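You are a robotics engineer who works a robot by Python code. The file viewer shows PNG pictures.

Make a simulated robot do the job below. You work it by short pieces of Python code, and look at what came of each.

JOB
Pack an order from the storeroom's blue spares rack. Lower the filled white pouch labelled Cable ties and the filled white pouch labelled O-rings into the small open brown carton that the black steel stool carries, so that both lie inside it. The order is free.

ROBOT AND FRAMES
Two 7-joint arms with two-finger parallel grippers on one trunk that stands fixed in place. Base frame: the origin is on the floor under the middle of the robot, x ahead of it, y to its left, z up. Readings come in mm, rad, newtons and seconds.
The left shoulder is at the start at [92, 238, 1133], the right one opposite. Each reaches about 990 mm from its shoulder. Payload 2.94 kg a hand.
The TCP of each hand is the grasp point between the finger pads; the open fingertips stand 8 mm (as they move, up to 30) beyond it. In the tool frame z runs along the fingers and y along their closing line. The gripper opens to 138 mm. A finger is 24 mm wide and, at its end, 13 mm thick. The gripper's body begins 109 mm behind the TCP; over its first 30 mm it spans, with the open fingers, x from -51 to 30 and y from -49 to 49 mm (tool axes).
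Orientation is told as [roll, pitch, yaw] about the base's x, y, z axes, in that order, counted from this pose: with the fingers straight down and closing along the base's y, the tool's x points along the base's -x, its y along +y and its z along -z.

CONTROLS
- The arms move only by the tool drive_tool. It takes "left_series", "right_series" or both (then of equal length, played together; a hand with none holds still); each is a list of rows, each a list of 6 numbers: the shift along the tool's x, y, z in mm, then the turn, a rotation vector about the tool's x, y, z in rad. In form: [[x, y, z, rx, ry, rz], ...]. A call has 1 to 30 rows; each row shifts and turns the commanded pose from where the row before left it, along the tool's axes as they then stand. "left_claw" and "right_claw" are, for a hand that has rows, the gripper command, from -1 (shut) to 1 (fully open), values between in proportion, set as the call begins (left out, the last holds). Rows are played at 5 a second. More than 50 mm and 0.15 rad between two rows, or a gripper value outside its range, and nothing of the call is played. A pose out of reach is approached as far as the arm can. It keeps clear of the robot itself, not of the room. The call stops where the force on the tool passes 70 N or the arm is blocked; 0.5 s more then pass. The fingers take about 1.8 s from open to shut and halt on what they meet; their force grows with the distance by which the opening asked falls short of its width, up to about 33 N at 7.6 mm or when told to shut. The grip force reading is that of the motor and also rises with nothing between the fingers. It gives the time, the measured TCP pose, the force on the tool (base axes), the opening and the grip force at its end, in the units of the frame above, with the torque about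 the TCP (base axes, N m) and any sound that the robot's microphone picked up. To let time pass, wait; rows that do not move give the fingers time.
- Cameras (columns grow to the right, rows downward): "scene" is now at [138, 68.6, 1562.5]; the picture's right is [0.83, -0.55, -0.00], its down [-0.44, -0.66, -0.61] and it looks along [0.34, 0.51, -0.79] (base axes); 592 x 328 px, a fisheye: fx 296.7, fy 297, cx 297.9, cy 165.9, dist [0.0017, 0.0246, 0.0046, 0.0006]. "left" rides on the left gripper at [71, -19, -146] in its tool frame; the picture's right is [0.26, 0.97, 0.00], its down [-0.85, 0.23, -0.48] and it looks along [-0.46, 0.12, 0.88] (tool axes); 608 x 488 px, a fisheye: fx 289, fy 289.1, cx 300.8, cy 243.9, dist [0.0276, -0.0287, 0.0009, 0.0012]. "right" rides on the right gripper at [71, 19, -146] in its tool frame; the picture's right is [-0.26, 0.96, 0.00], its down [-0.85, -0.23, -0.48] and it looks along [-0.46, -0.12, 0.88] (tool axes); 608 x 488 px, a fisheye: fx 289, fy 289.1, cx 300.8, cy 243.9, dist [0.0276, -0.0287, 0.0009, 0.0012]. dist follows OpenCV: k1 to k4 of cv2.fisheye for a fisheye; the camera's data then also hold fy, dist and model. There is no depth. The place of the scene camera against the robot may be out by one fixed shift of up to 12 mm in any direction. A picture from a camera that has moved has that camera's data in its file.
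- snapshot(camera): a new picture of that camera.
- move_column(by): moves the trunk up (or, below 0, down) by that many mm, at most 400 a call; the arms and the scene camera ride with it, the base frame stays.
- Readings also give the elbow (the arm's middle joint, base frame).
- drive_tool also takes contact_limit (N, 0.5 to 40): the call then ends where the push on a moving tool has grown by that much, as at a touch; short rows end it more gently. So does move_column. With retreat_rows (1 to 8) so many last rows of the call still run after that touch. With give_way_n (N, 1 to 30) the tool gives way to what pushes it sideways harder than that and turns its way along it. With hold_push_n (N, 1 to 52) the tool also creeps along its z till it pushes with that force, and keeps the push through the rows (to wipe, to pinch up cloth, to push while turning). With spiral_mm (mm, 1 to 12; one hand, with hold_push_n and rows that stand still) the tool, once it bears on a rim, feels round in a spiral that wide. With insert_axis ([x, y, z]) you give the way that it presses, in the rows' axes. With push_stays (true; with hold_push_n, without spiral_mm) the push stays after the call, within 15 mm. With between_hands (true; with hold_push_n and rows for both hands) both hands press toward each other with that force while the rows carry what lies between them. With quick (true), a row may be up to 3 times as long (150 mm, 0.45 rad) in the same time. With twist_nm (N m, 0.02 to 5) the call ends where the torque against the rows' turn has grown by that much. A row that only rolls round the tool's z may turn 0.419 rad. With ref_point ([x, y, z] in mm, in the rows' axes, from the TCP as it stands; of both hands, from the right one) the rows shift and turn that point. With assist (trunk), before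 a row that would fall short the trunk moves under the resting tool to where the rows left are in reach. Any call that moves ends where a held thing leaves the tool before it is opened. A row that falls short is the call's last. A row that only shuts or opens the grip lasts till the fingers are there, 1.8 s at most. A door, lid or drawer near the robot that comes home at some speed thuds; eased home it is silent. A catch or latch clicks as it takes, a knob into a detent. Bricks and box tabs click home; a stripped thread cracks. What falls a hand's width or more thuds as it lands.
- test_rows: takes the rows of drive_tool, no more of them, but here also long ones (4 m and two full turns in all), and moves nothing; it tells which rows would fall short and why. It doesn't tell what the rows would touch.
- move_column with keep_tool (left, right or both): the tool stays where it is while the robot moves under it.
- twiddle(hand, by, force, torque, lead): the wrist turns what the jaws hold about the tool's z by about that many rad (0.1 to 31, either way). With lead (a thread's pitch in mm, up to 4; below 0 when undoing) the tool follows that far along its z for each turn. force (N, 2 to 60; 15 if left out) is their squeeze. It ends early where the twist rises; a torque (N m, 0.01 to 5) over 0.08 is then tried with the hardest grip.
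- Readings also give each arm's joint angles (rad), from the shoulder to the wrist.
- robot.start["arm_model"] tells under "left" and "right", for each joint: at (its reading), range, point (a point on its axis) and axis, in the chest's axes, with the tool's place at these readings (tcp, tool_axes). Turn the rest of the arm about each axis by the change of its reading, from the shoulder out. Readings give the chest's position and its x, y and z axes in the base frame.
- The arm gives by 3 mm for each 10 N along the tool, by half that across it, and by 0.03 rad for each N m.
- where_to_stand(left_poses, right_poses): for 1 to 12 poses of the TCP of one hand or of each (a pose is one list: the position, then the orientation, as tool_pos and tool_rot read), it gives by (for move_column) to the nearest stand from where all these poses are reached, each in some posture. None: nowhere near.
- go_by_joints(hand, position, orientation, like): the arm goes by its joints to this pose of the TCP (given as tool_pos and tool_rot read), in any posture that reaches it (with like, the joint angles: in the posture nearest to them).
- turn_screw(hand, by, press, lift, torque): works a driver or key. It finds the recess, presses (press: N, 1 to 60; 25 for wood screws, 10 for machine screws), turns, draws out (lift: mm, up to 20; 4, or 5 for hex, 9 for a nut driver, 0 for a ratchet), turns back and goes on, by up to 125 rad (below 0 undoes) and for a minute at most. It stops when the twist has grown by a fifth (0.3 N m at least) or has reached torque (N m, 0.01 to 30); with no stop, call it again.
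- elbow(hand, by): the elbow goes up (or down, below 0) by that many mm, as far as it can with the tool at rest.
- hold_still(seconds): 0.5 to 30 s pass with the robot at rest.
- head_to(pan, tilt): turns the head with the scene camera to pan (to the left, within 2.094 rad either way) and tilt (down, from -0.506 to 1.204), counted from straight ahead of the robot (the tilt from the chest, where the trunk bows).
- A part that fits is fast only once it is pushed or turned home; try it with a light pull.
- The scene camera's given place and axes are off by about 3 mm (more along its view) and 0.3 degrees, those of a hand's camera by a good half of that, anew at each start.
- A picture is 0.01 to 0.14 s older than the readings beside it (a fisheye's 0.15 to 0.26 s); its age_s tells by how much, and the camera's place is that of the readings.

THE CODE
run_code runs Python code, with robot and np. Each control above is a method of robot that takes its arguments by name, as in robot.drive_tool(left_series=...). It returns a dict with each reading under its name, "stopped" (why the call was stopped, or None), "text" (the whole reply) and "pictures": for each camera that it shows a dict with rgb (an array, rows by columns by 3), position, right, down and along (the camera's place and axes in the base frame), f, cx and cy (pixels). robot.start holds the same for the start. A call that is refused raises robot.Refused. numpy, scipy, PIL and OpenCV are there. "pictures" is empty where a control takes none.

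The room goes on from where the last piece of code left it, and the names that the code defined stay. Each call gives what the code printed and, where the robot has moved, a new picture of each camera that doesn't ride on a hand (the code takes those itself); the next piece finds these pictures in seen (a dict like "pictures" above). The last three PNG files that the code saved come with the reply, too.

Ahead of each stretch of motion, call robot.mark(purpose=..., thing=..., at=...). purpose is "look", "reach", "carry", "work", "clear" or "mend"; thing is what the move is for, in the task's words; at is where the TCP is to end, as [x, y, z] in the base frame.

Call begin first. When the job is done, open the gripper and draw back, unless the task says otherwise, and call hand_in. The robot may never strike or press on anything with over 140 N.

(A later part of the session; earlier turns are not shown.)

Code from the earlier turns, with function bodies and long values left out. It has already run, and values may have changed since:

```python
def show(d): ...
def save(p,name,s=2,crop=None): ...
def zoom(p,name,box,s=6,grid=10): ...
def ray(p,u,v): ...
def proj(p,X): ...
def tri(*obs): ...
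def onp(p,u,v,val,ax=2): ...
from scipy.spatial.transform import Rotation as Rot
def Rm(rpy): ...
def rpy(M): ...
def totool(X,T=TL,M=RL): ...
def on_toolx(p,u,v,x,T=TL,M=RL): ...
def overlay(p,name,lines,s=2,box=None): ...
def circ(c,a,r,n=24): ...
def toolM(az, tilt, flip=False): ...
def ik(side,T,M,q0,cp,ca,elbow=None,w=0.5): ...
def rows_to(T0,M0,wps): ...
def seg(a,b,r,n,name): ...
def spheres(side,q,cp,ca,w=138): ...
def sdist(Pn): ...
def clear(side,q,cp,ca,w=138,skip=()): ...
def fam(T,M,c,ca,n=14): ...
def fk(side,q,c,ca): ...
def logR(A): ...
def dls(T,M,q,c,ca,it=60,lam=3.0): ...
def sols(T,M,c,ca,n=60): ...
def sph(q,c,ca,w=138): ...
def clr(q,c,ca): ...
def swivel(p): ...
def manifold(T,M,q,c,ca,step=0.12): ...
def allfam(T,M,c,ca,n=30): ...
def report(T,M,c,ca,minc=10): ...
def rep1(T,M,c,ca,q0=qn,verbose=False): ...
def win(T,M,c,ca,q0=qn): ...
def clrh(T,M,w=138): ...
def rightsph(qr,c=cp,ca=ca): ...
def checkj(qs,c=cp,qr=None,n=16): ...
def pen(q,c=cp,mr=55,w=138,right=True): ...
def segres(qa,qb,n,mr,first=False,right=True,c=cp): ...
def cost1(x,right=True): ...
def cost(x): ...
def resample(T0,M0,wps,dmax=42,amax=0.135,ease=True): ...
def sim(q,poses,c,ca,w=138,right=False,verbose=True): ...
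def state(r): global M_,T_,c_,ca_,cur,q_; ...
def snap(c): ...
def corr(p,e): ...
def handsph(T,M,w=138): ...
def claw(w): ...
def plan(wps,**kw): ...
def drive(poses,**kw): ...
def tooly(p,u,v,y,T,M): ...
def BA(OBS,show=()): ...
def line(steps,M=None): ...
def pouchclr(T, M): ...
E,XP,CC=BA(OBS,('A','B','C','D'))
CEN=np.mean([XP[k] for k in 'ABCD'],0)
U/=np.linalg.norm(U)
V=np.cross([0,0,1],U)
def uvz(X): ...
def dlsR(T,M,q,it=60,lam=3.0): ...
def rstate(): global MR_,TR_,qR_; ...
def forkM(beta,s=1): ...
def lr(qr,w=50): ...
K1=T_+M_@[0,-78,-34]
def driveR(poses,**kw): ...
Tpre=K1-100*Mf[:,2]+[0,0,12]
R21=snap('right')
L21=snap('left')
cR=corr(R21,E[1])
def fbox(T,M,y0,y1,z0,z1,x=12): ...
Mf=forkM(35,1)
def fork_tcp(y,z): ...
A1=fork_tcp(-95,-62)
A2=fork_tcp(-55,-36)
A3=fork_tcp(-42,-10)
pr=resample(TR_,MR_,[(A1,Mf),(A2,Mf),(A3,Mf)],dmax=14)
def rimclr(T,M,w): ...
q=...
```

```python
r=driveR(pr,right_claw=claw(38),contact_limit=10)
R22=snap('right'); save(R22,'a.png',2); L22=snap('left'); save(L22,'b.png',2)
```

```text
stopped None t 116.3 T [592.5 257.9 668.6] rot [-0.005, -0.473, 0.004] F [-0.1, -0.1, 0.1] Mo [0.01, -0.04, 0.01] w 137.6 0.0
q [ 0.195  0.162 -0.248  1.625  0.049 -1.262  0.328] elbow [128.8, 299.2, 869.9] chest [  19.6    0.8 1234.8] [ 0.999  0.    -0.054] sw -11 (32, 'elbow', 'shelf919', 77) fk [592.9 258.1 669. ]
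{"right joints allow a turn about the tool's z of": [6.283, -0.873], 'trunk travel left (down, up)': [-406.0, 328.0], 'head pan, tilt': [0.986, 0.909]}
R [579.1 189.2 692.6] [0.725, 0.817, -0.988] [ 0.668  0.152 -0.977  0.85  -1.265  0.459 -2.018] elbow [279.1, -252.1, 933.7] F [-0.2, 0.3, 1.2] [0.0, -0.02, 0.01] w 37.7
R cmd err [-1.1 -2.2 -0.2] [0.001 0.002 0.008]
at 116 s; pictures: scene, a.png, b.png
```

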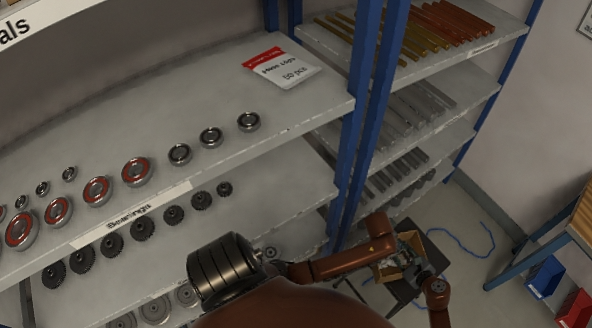

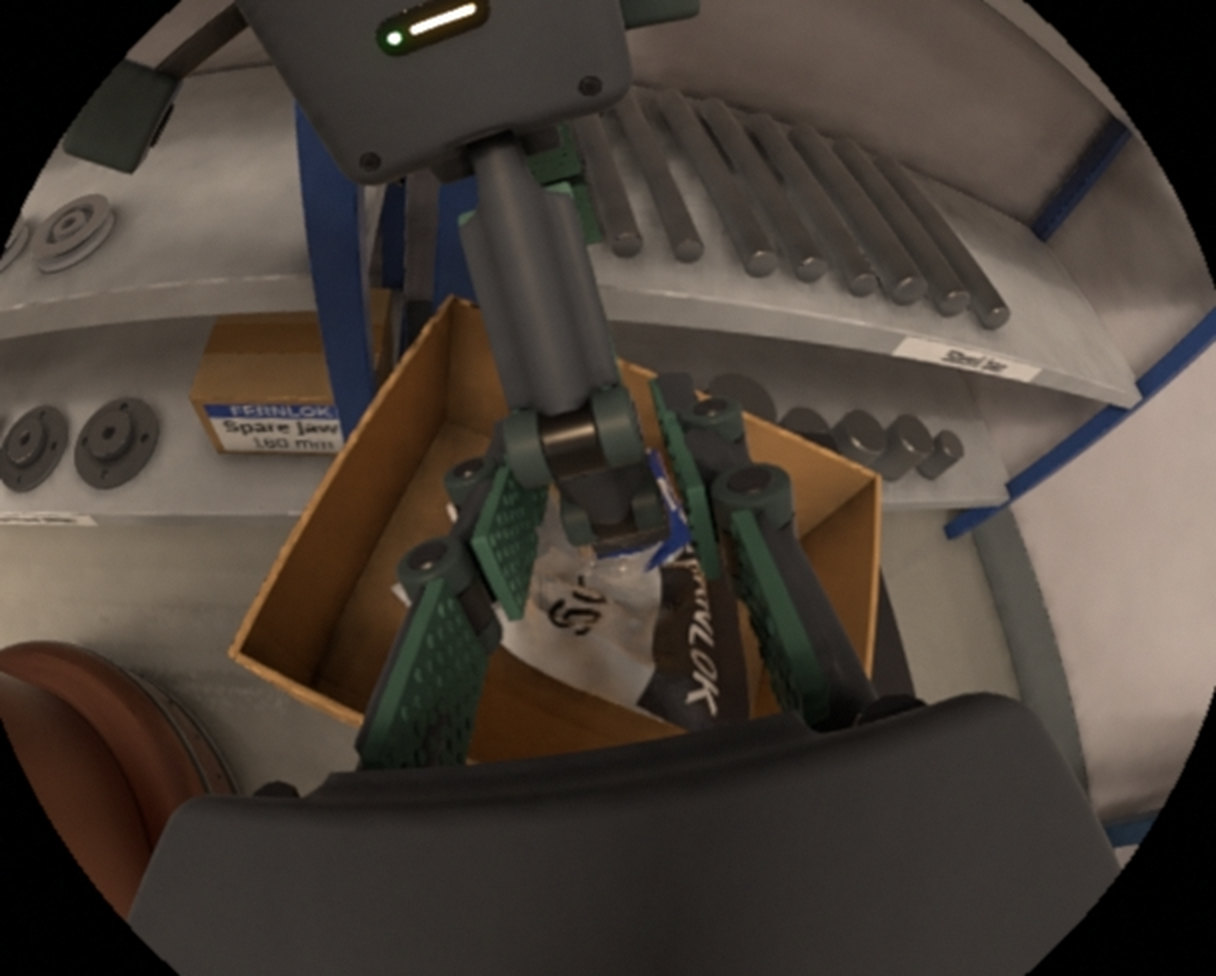

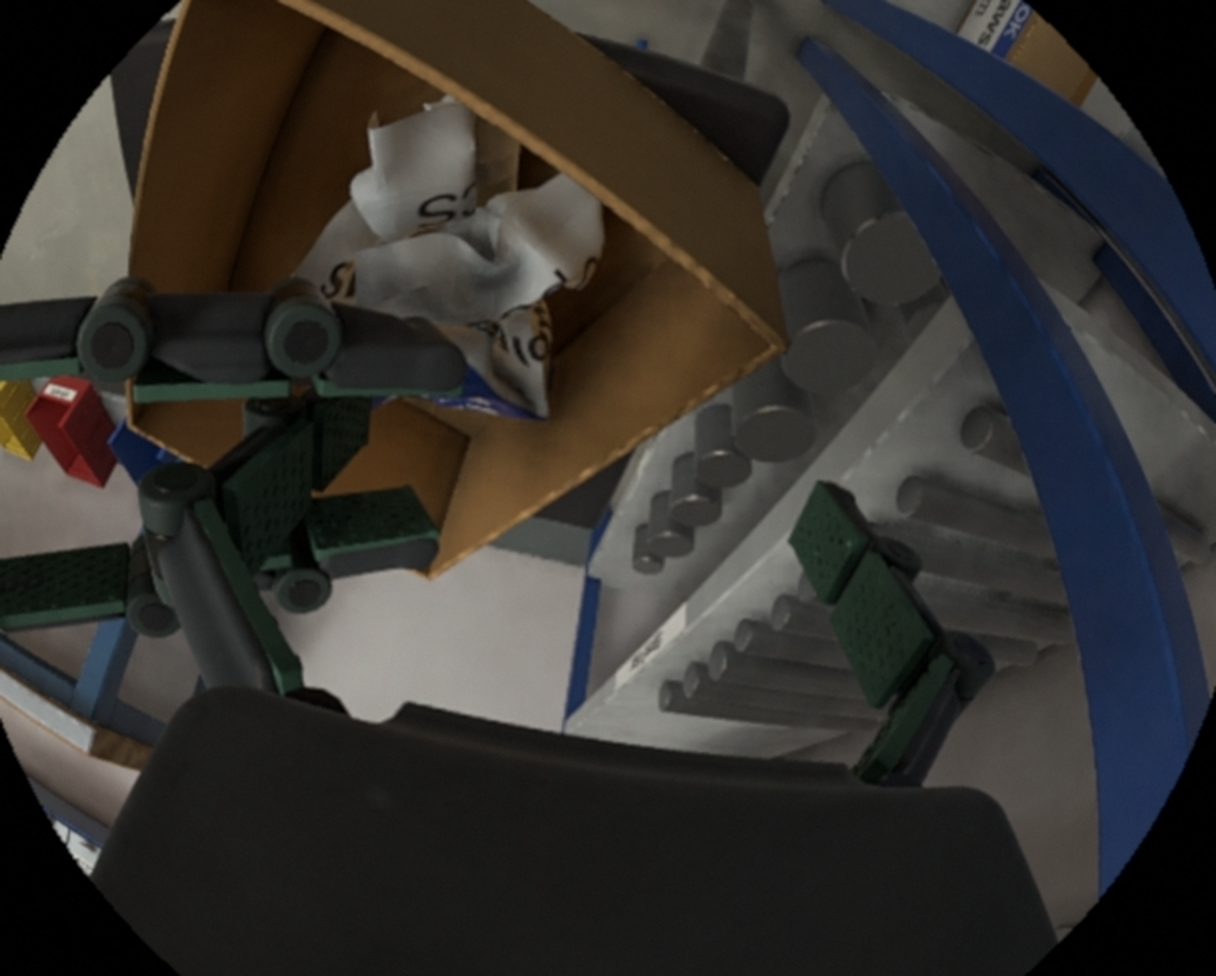

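```python
R23=snap('right'); L23=snap('left'); S23=snap('scene')
zoom(L23,'a.png',(120,30,330,240),5,20); zoom(R23,'b.png',(180,200,400,400),5,20)
zoom(S23,'c.png',(360,205,450,300),11)
```

```text
at 116 s; pictures: a.png, b.png, c.png
```

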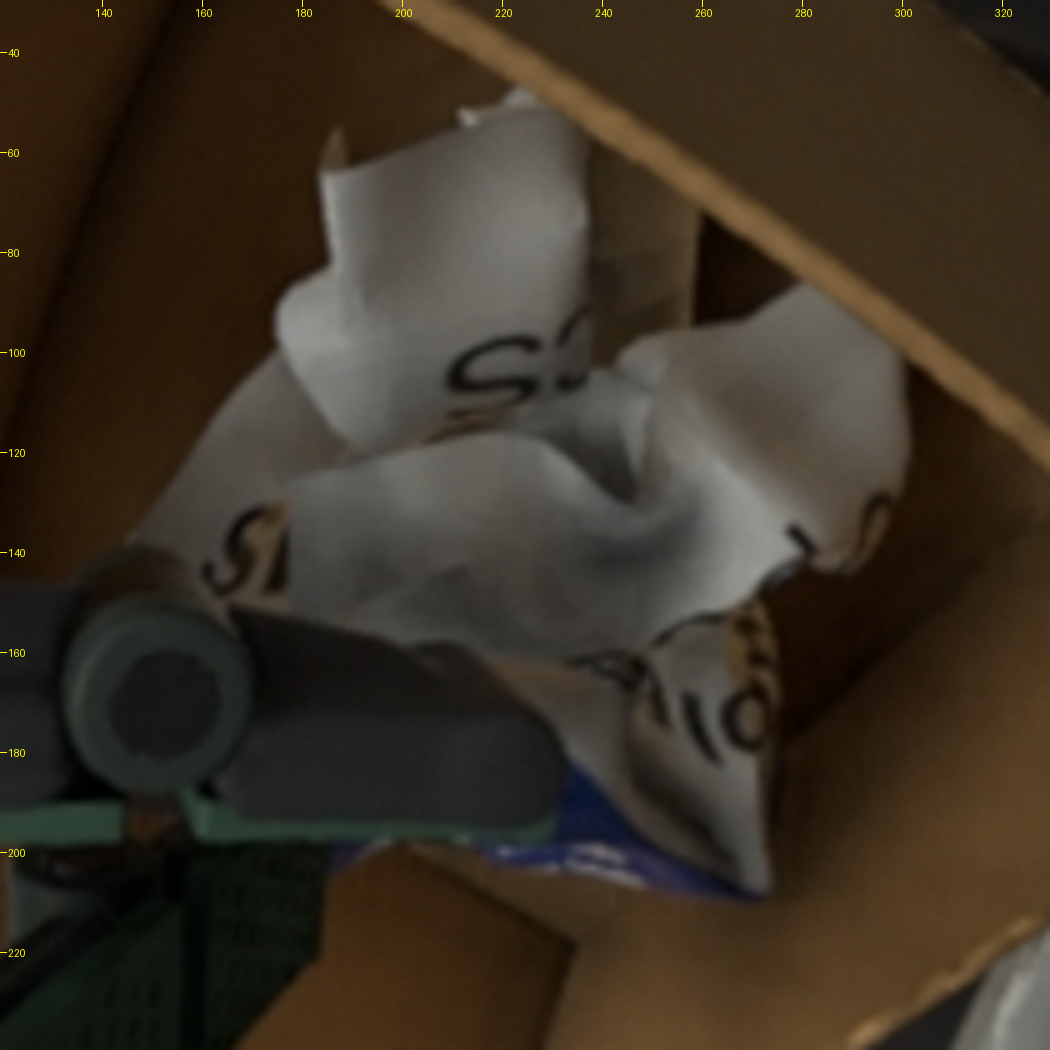

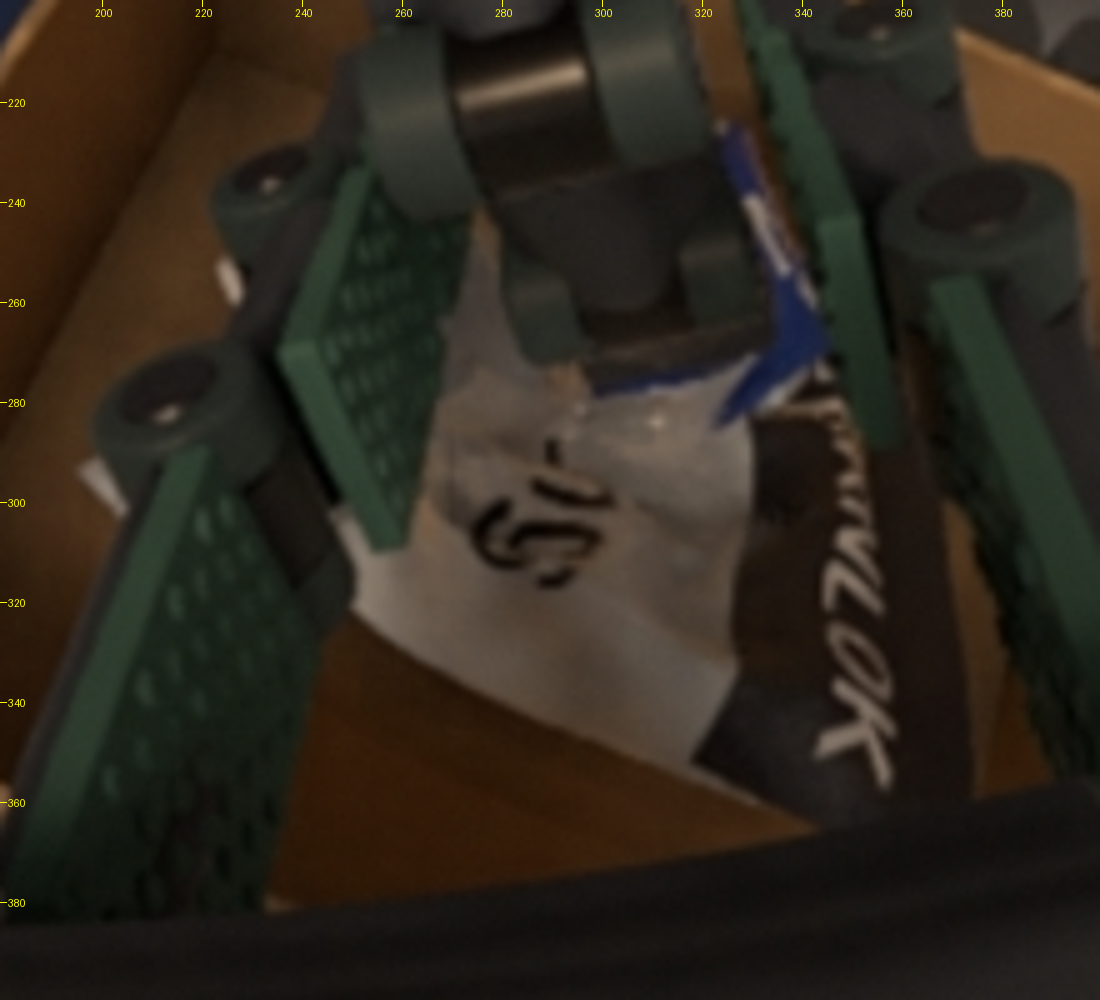

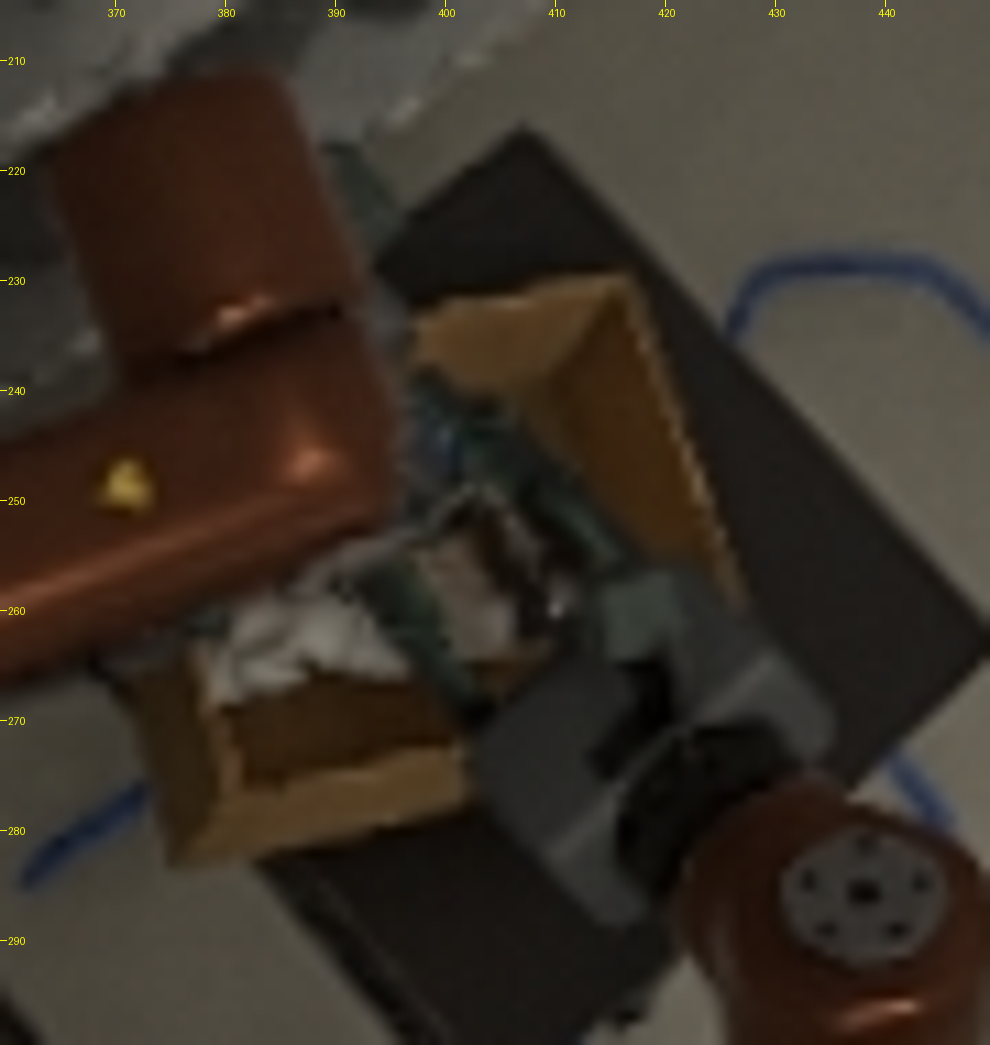

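```python
cL=corr(L23,E[0]); cR=corr(R23,E[1])
for n,o in (('CT top',((cL,273,208),(cR,325,225))),('OR near2',((cL,184,64),(cR,195,294))),('CT near right',((cL,177,125),(cR,246,301))),('CT far right',((cL,187,203),(cR,323,285)))):
    X,e=tri(*o); print(n,X,e,uvz(X))
# retreats
pR=resample(TR_,MR_,[(TR_-45*Mf[:,2]+[0,0,12],MR_),(np.array([548,60,815.]),MR_)],dmax=25)
pL=resample(T_,M_,[(T_-55*M_[:,2],M_),(np.array([550,245,800.]),toolM(0,29,True))],dmax=21)
n=max(len(pR),len(pL)); pR+=[pR[-1]]*(n-len(pR)); pL+=[pL[-1]]*(n-len(pL))
qq=sim(q_,pL,c_,ca_,verbose=False); print(n,[clr(q,c_,ca_)[0] for q in qq],[clrh(*p)[0] for p in pL])
for (Ta,Ma),(Tb,Mb) in zip(pL,pR): print((Ma.T@(Tb+30*Mb[:,2]-Ta)).round())
print(robot.test_rows(left_series=rows_to(T_,M_,pL),right_series=rows_to(TR_,MR_,pR))['text'])
```

```text
CT top [627.7 240.1 622.6] [0.6, 0.6] [  1.  72. 623.]
OR near2 [519.5 177.5 636.2] [2.4, 2.4] [-70. -31. 636.]
CT near right [555.4 172.6 637.6] [4.4, 4.4] [-36. -20. 638.]
CT far right [609.5 179.5 646.7] [5.4, 5.4] [ 10.   9. 647.]
9 [31, 30, 29, 29, 30, 31, 32, 33, 33] [52, 51, 51, 53, 56, 59, 63, 65, 65]
[ -0. -53.  -8.]
[ -3. -70.  -4.]
[ -5. -85.   1.]
[  -6. -100.    5.]
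[  -5. -113.    9.]
[  -3. -126.   13.]
[  -1. -138.   16.]
[  -2. -153.   10.]
[  -5. -160.    3.]
every row is in reach
at 116 s; pictures: scene
```

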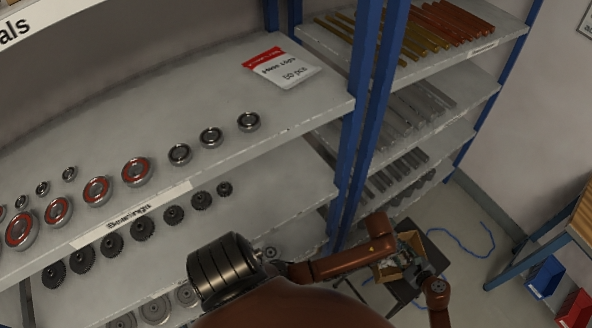

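```python
pR=resample(TR_,MR_,[(TR_-45*Mf[:,2]-14*M_[:,2],MR_),(TR_-125*Mf[:,2]-55*M_[:,2],MR_)],dmax=22)
pL=resample(T_,M_,[(T_-55*M_[:,2],M_),(T_-140*M_[:,2]+[12,-8,0],toolM(0,29,True))],dmax=19)
n=max(len(pR),len(pL)); pR+=[pR[-1]]*(n-len(pR)); pL+=[pL[-1]]*(n-len(pL))
print([list((Ma.T@(Tb+30*Mb[:,2]-Ta)).round()) for (Ta,Ma),(Tb,Mb) in zip(pL,pR)][:4],pL[-1][0],pR[-1][0])
rl,rr_=rows_to(T_,M_,pL),rows_to(TR_,MR_,pR)
tr=robot.test_rows(left_series=rl,right_series=rr_)['text']; print(tr)
if tr.startswith('every'):
    robot.mark(purpose='clear',thing='carton with the Cable ties and O-rings pouches',at=[float(v) for v in pL[-1][0].round()])
    r=robot.drive_tool(left_series=rl,right_series=rr_,right_claw=claw(58)); state(r); rstate()
    R24=snap('right'); save(R24,'a.png',2); L24=snap('left'); save(L24,'b.png',2)
```

```text
[[np.float64(1.0), np.float64(-52.0), np.float64(-9.0)], [np.float64(1.0), np.float64(-66.0), np.float64(-7.0)], [np.float64(1.0), np.float64(-80.0), np.float64(-5.0)], [np.float64(2.0), np.float64(-92.0), np.float64(-4.0)]] [540.72  250.345 793.227] [521.446  87.131 805.659]
every row is in reach
stopped None t 118.7 T [540.4 251.4 791.8] rot [0.004, -0.505, 0.001] F [-0.6, 0.1, -1.3] Mo [-0.01, 0.0, 0.0] w 137.6 0.0
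q [ 0.131  0.161 -0.25   2.056  0.016 -1.606  0.33 ] elbow [101.9, 301.3, 865.8] chest [  19.7   -0.2 1234.2] [ 0.999  0.    -0.054] sw -9 (32, 'elbow', 'shelf919', 73) fk [540.9 250.6 791.6]
{"left joints allow a turn about the tool's z of": [5.411, -0.698], "right joints allow a turn about the tool's z of": [6.283, -1.571], 'trunk travel left (down, up)': [-406.0, 328.0], 'head pan, tilt': [0.986, 0.909]}
R [521.2  89.  805.2] [0.722, 0.815, -0.992] [ 0.742  0.653 -1.166  1.532 -1.531  0.356 -1.353] elbow [296.5, -418.7, 1008.7] F [0.5, -0.4, -0.4] [-0.01, -0.01, -0.02] w 57.5
at 119 s; pictures: scene, a.png, b.png
```

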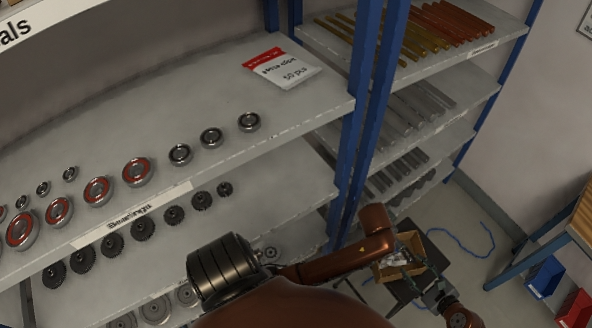

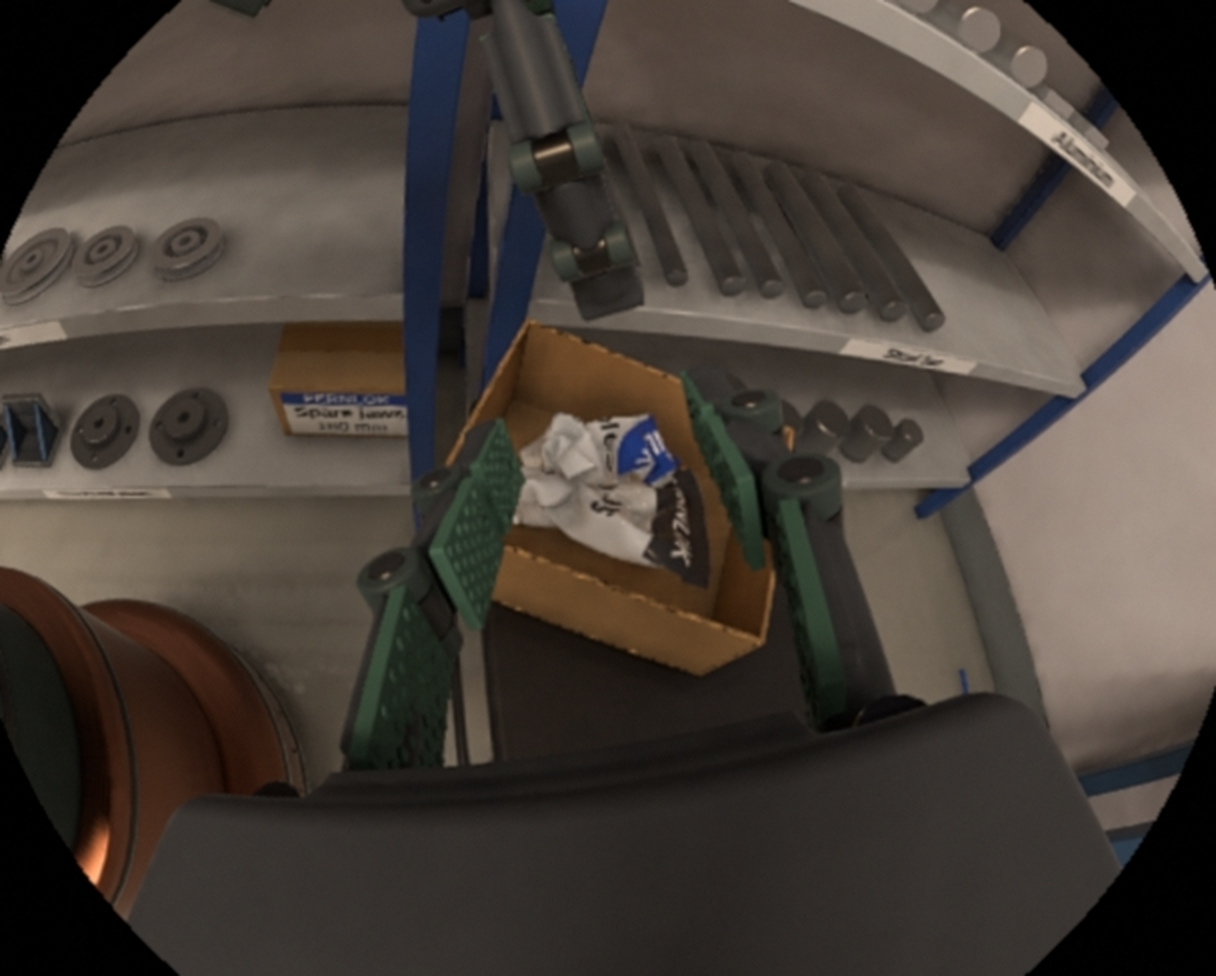

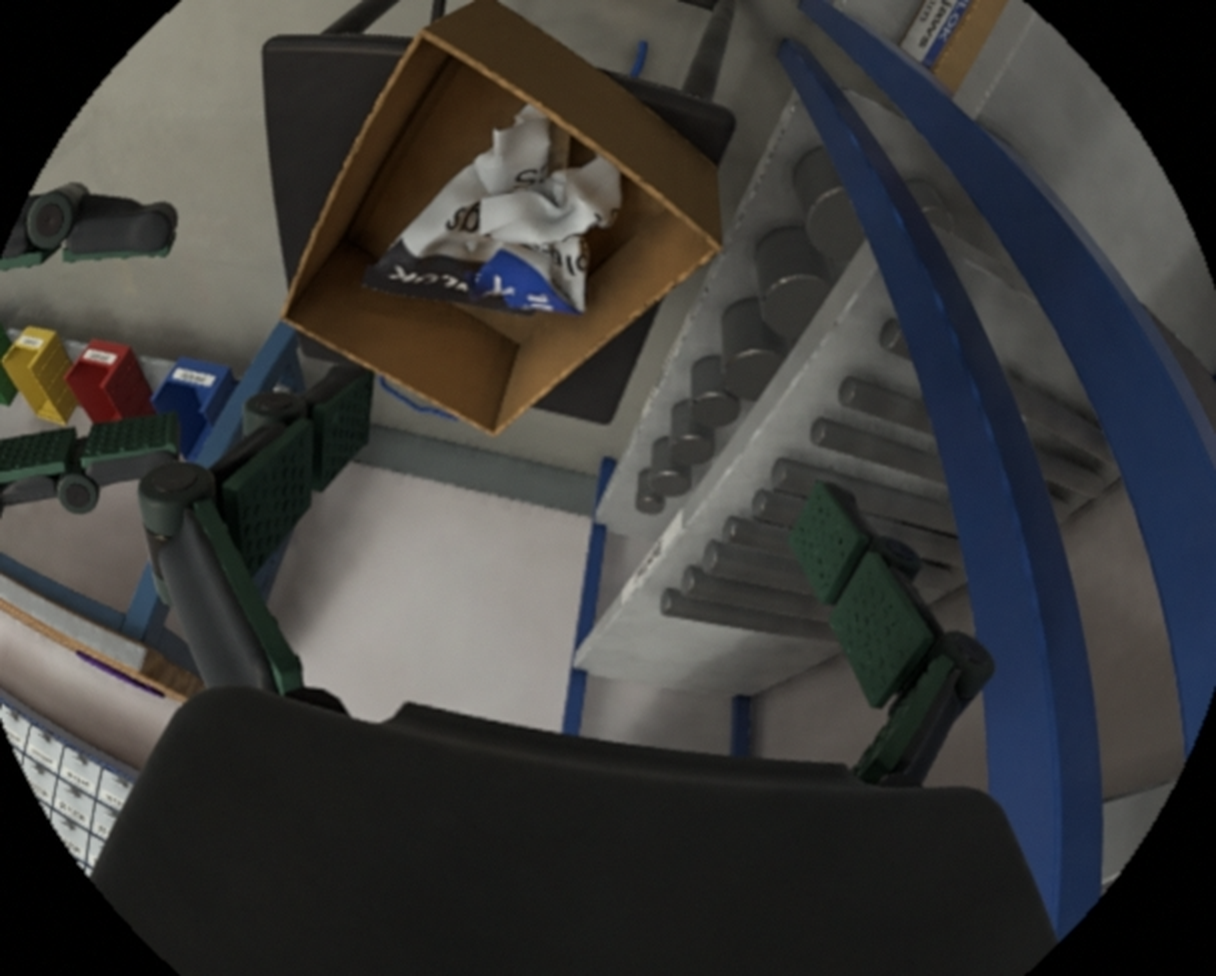

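```python
R25=snap('right'); L25=snap('left')
cL=corr(L25,E[0]); cR=corr(R25,E[1])
rim=[XP[k] for k in 'ABCDA']
overlay(cL,'a.png',[(rim,'lime')],5,(130,0,380,230)); zoom(L25,'b.png',(170,40,330,170),7); zoom(R25,'c.png',(240,190,370,305),8)
```

```text
at 119 s; pictures: a.png, b.png, c.png
```

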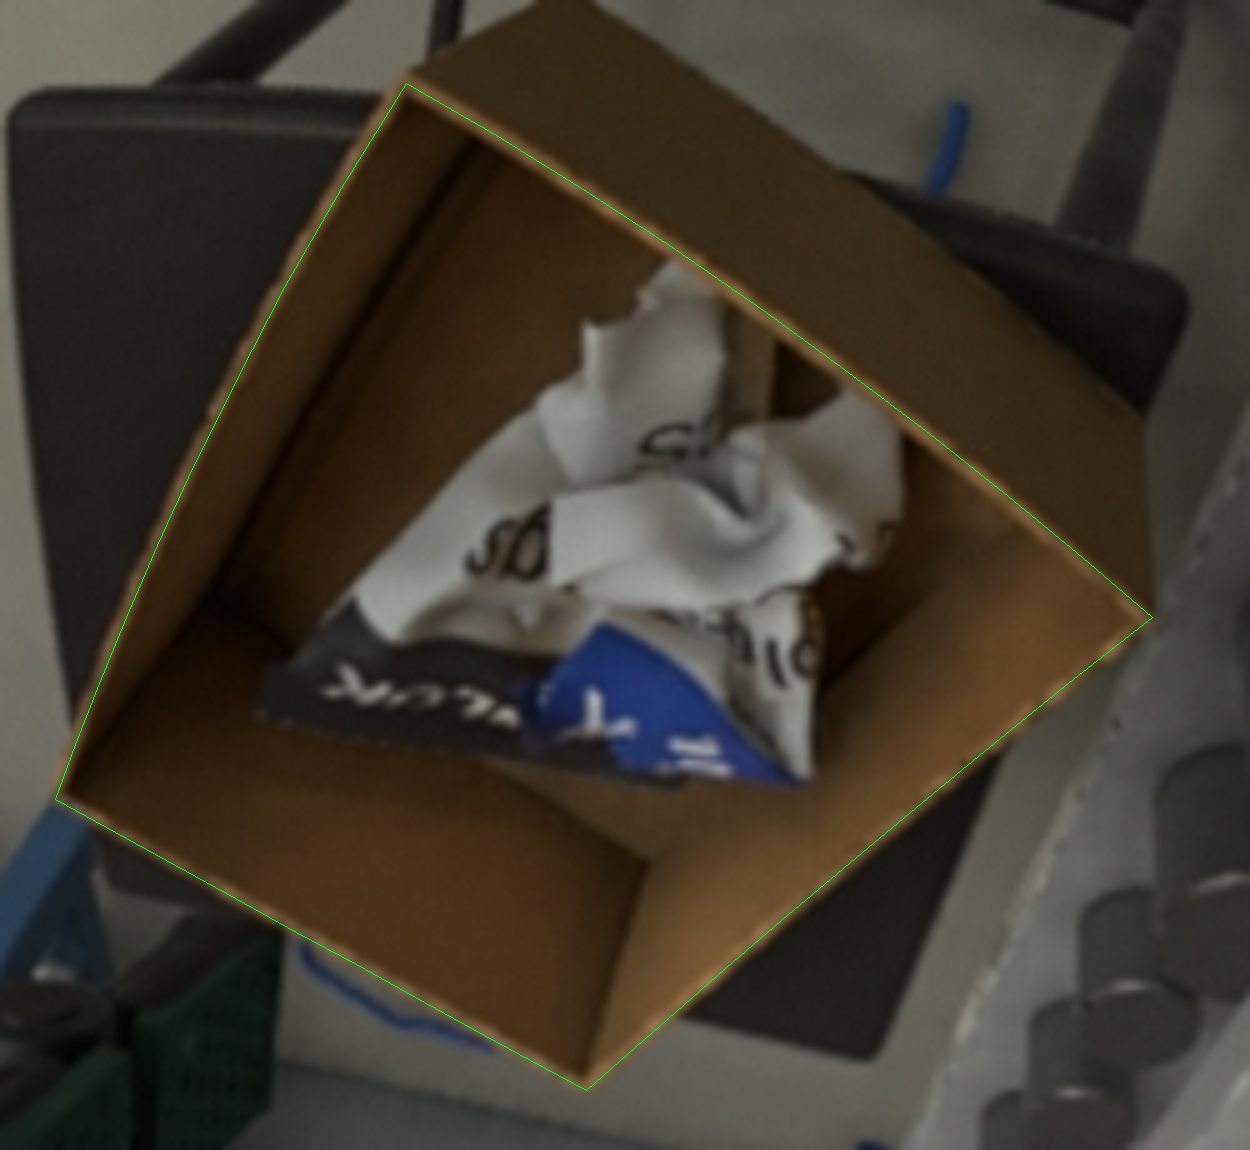

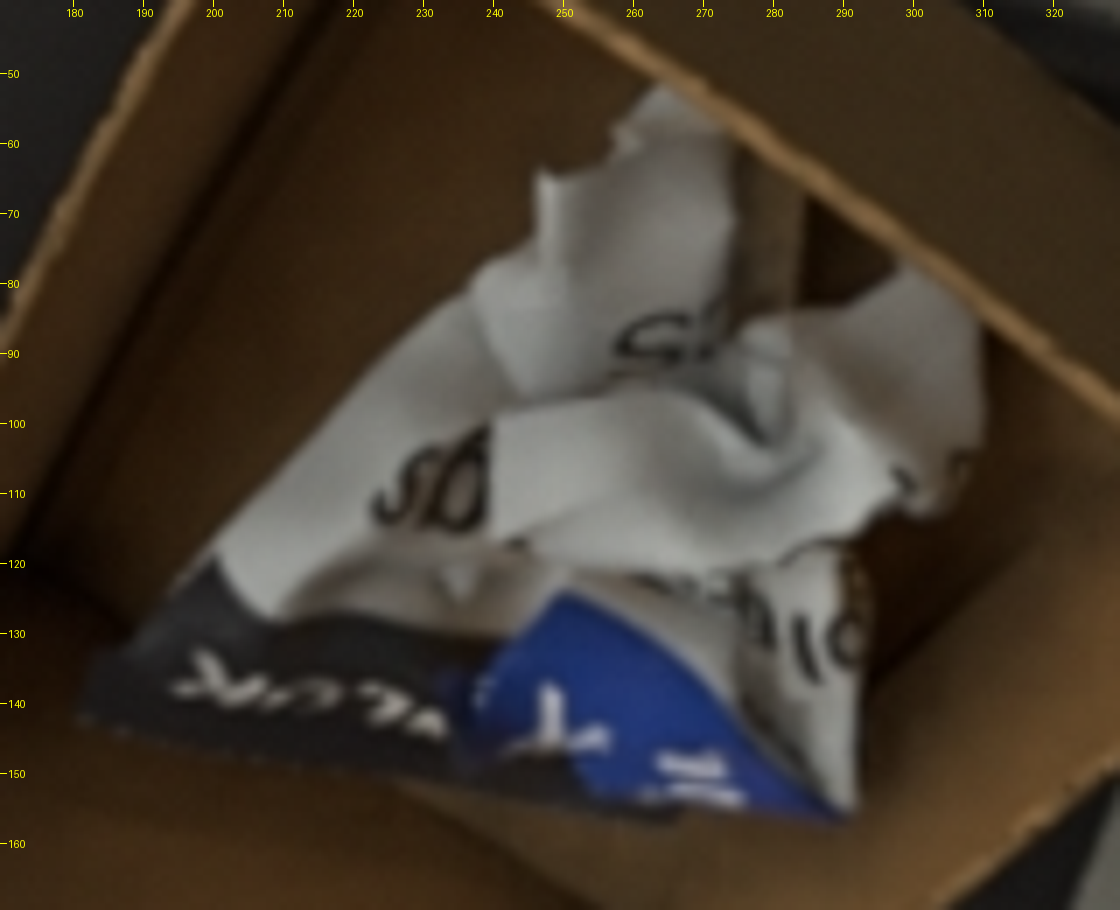

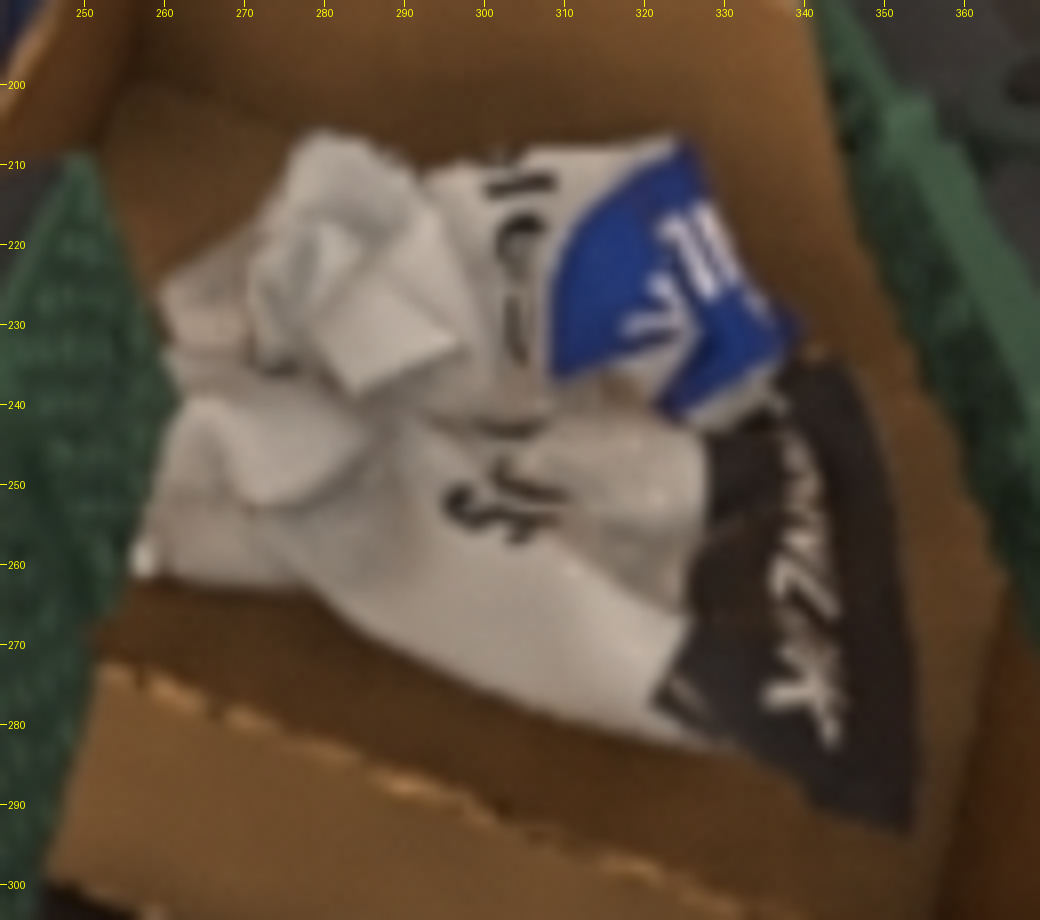

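```python
c23=corr(L23,E[0])
for n,o in (('CT corner',((cL,240,99),(cR,284,238.5),(c23,177,125))),('CT corner2',((cL,239.5,117),(cR,296,232))),('CT blue edge',((cL,250,124),(cR,309,237))),('CT far left',((cL,291,156),(cR,325,207),(c23,273,208))),('CT pleat',((cL,279,102),(c23,246,129))),('CT top edge',((cL,262,95),(c23,221,116))),('OR far right',((cL,180.5,142),(cR,353,293.5))),('OR band',((cL,200,119),(cR,321,277))),('OR bump',((cL,237,81),(c23,175,93))),('OR near',((cL,247,65),(c23,184,64)))):
    X,e=tri(*o); print(n,uvz(X),e)
print('rim z',CEN[2])
```

```text
CT corner [-38. -16. 644.] [1.1, 0.8, 0.5]
CT corner2 [-27.  -7. 655.] [1.5, 1.5]
CT blue edge [ -8.   9. 630.] [1.1, 1.1]
CT far left [  1.  72. 624.] [1.6, 1.2, 0.5]
CT pleat [-49.  19. 627.] [0.1, 0.1]
CT top edge [-34.   3. 610.] [0.0, 0.0]
OR far right [ 64. -46. 634.] [1.3, 1.3]
OR band [ 21. -39. 631.] [1.0, 1.0]
OR bump [-40. -28. 623.] [0.7, 0.7]
OR near [-66. -30. 633.] [0.5, 0.5]
rim z 660.3151844287095
at 119 s; pictures: none, as the robot has not moved
```

Request:
hand_in()

```text
Handed in.
```

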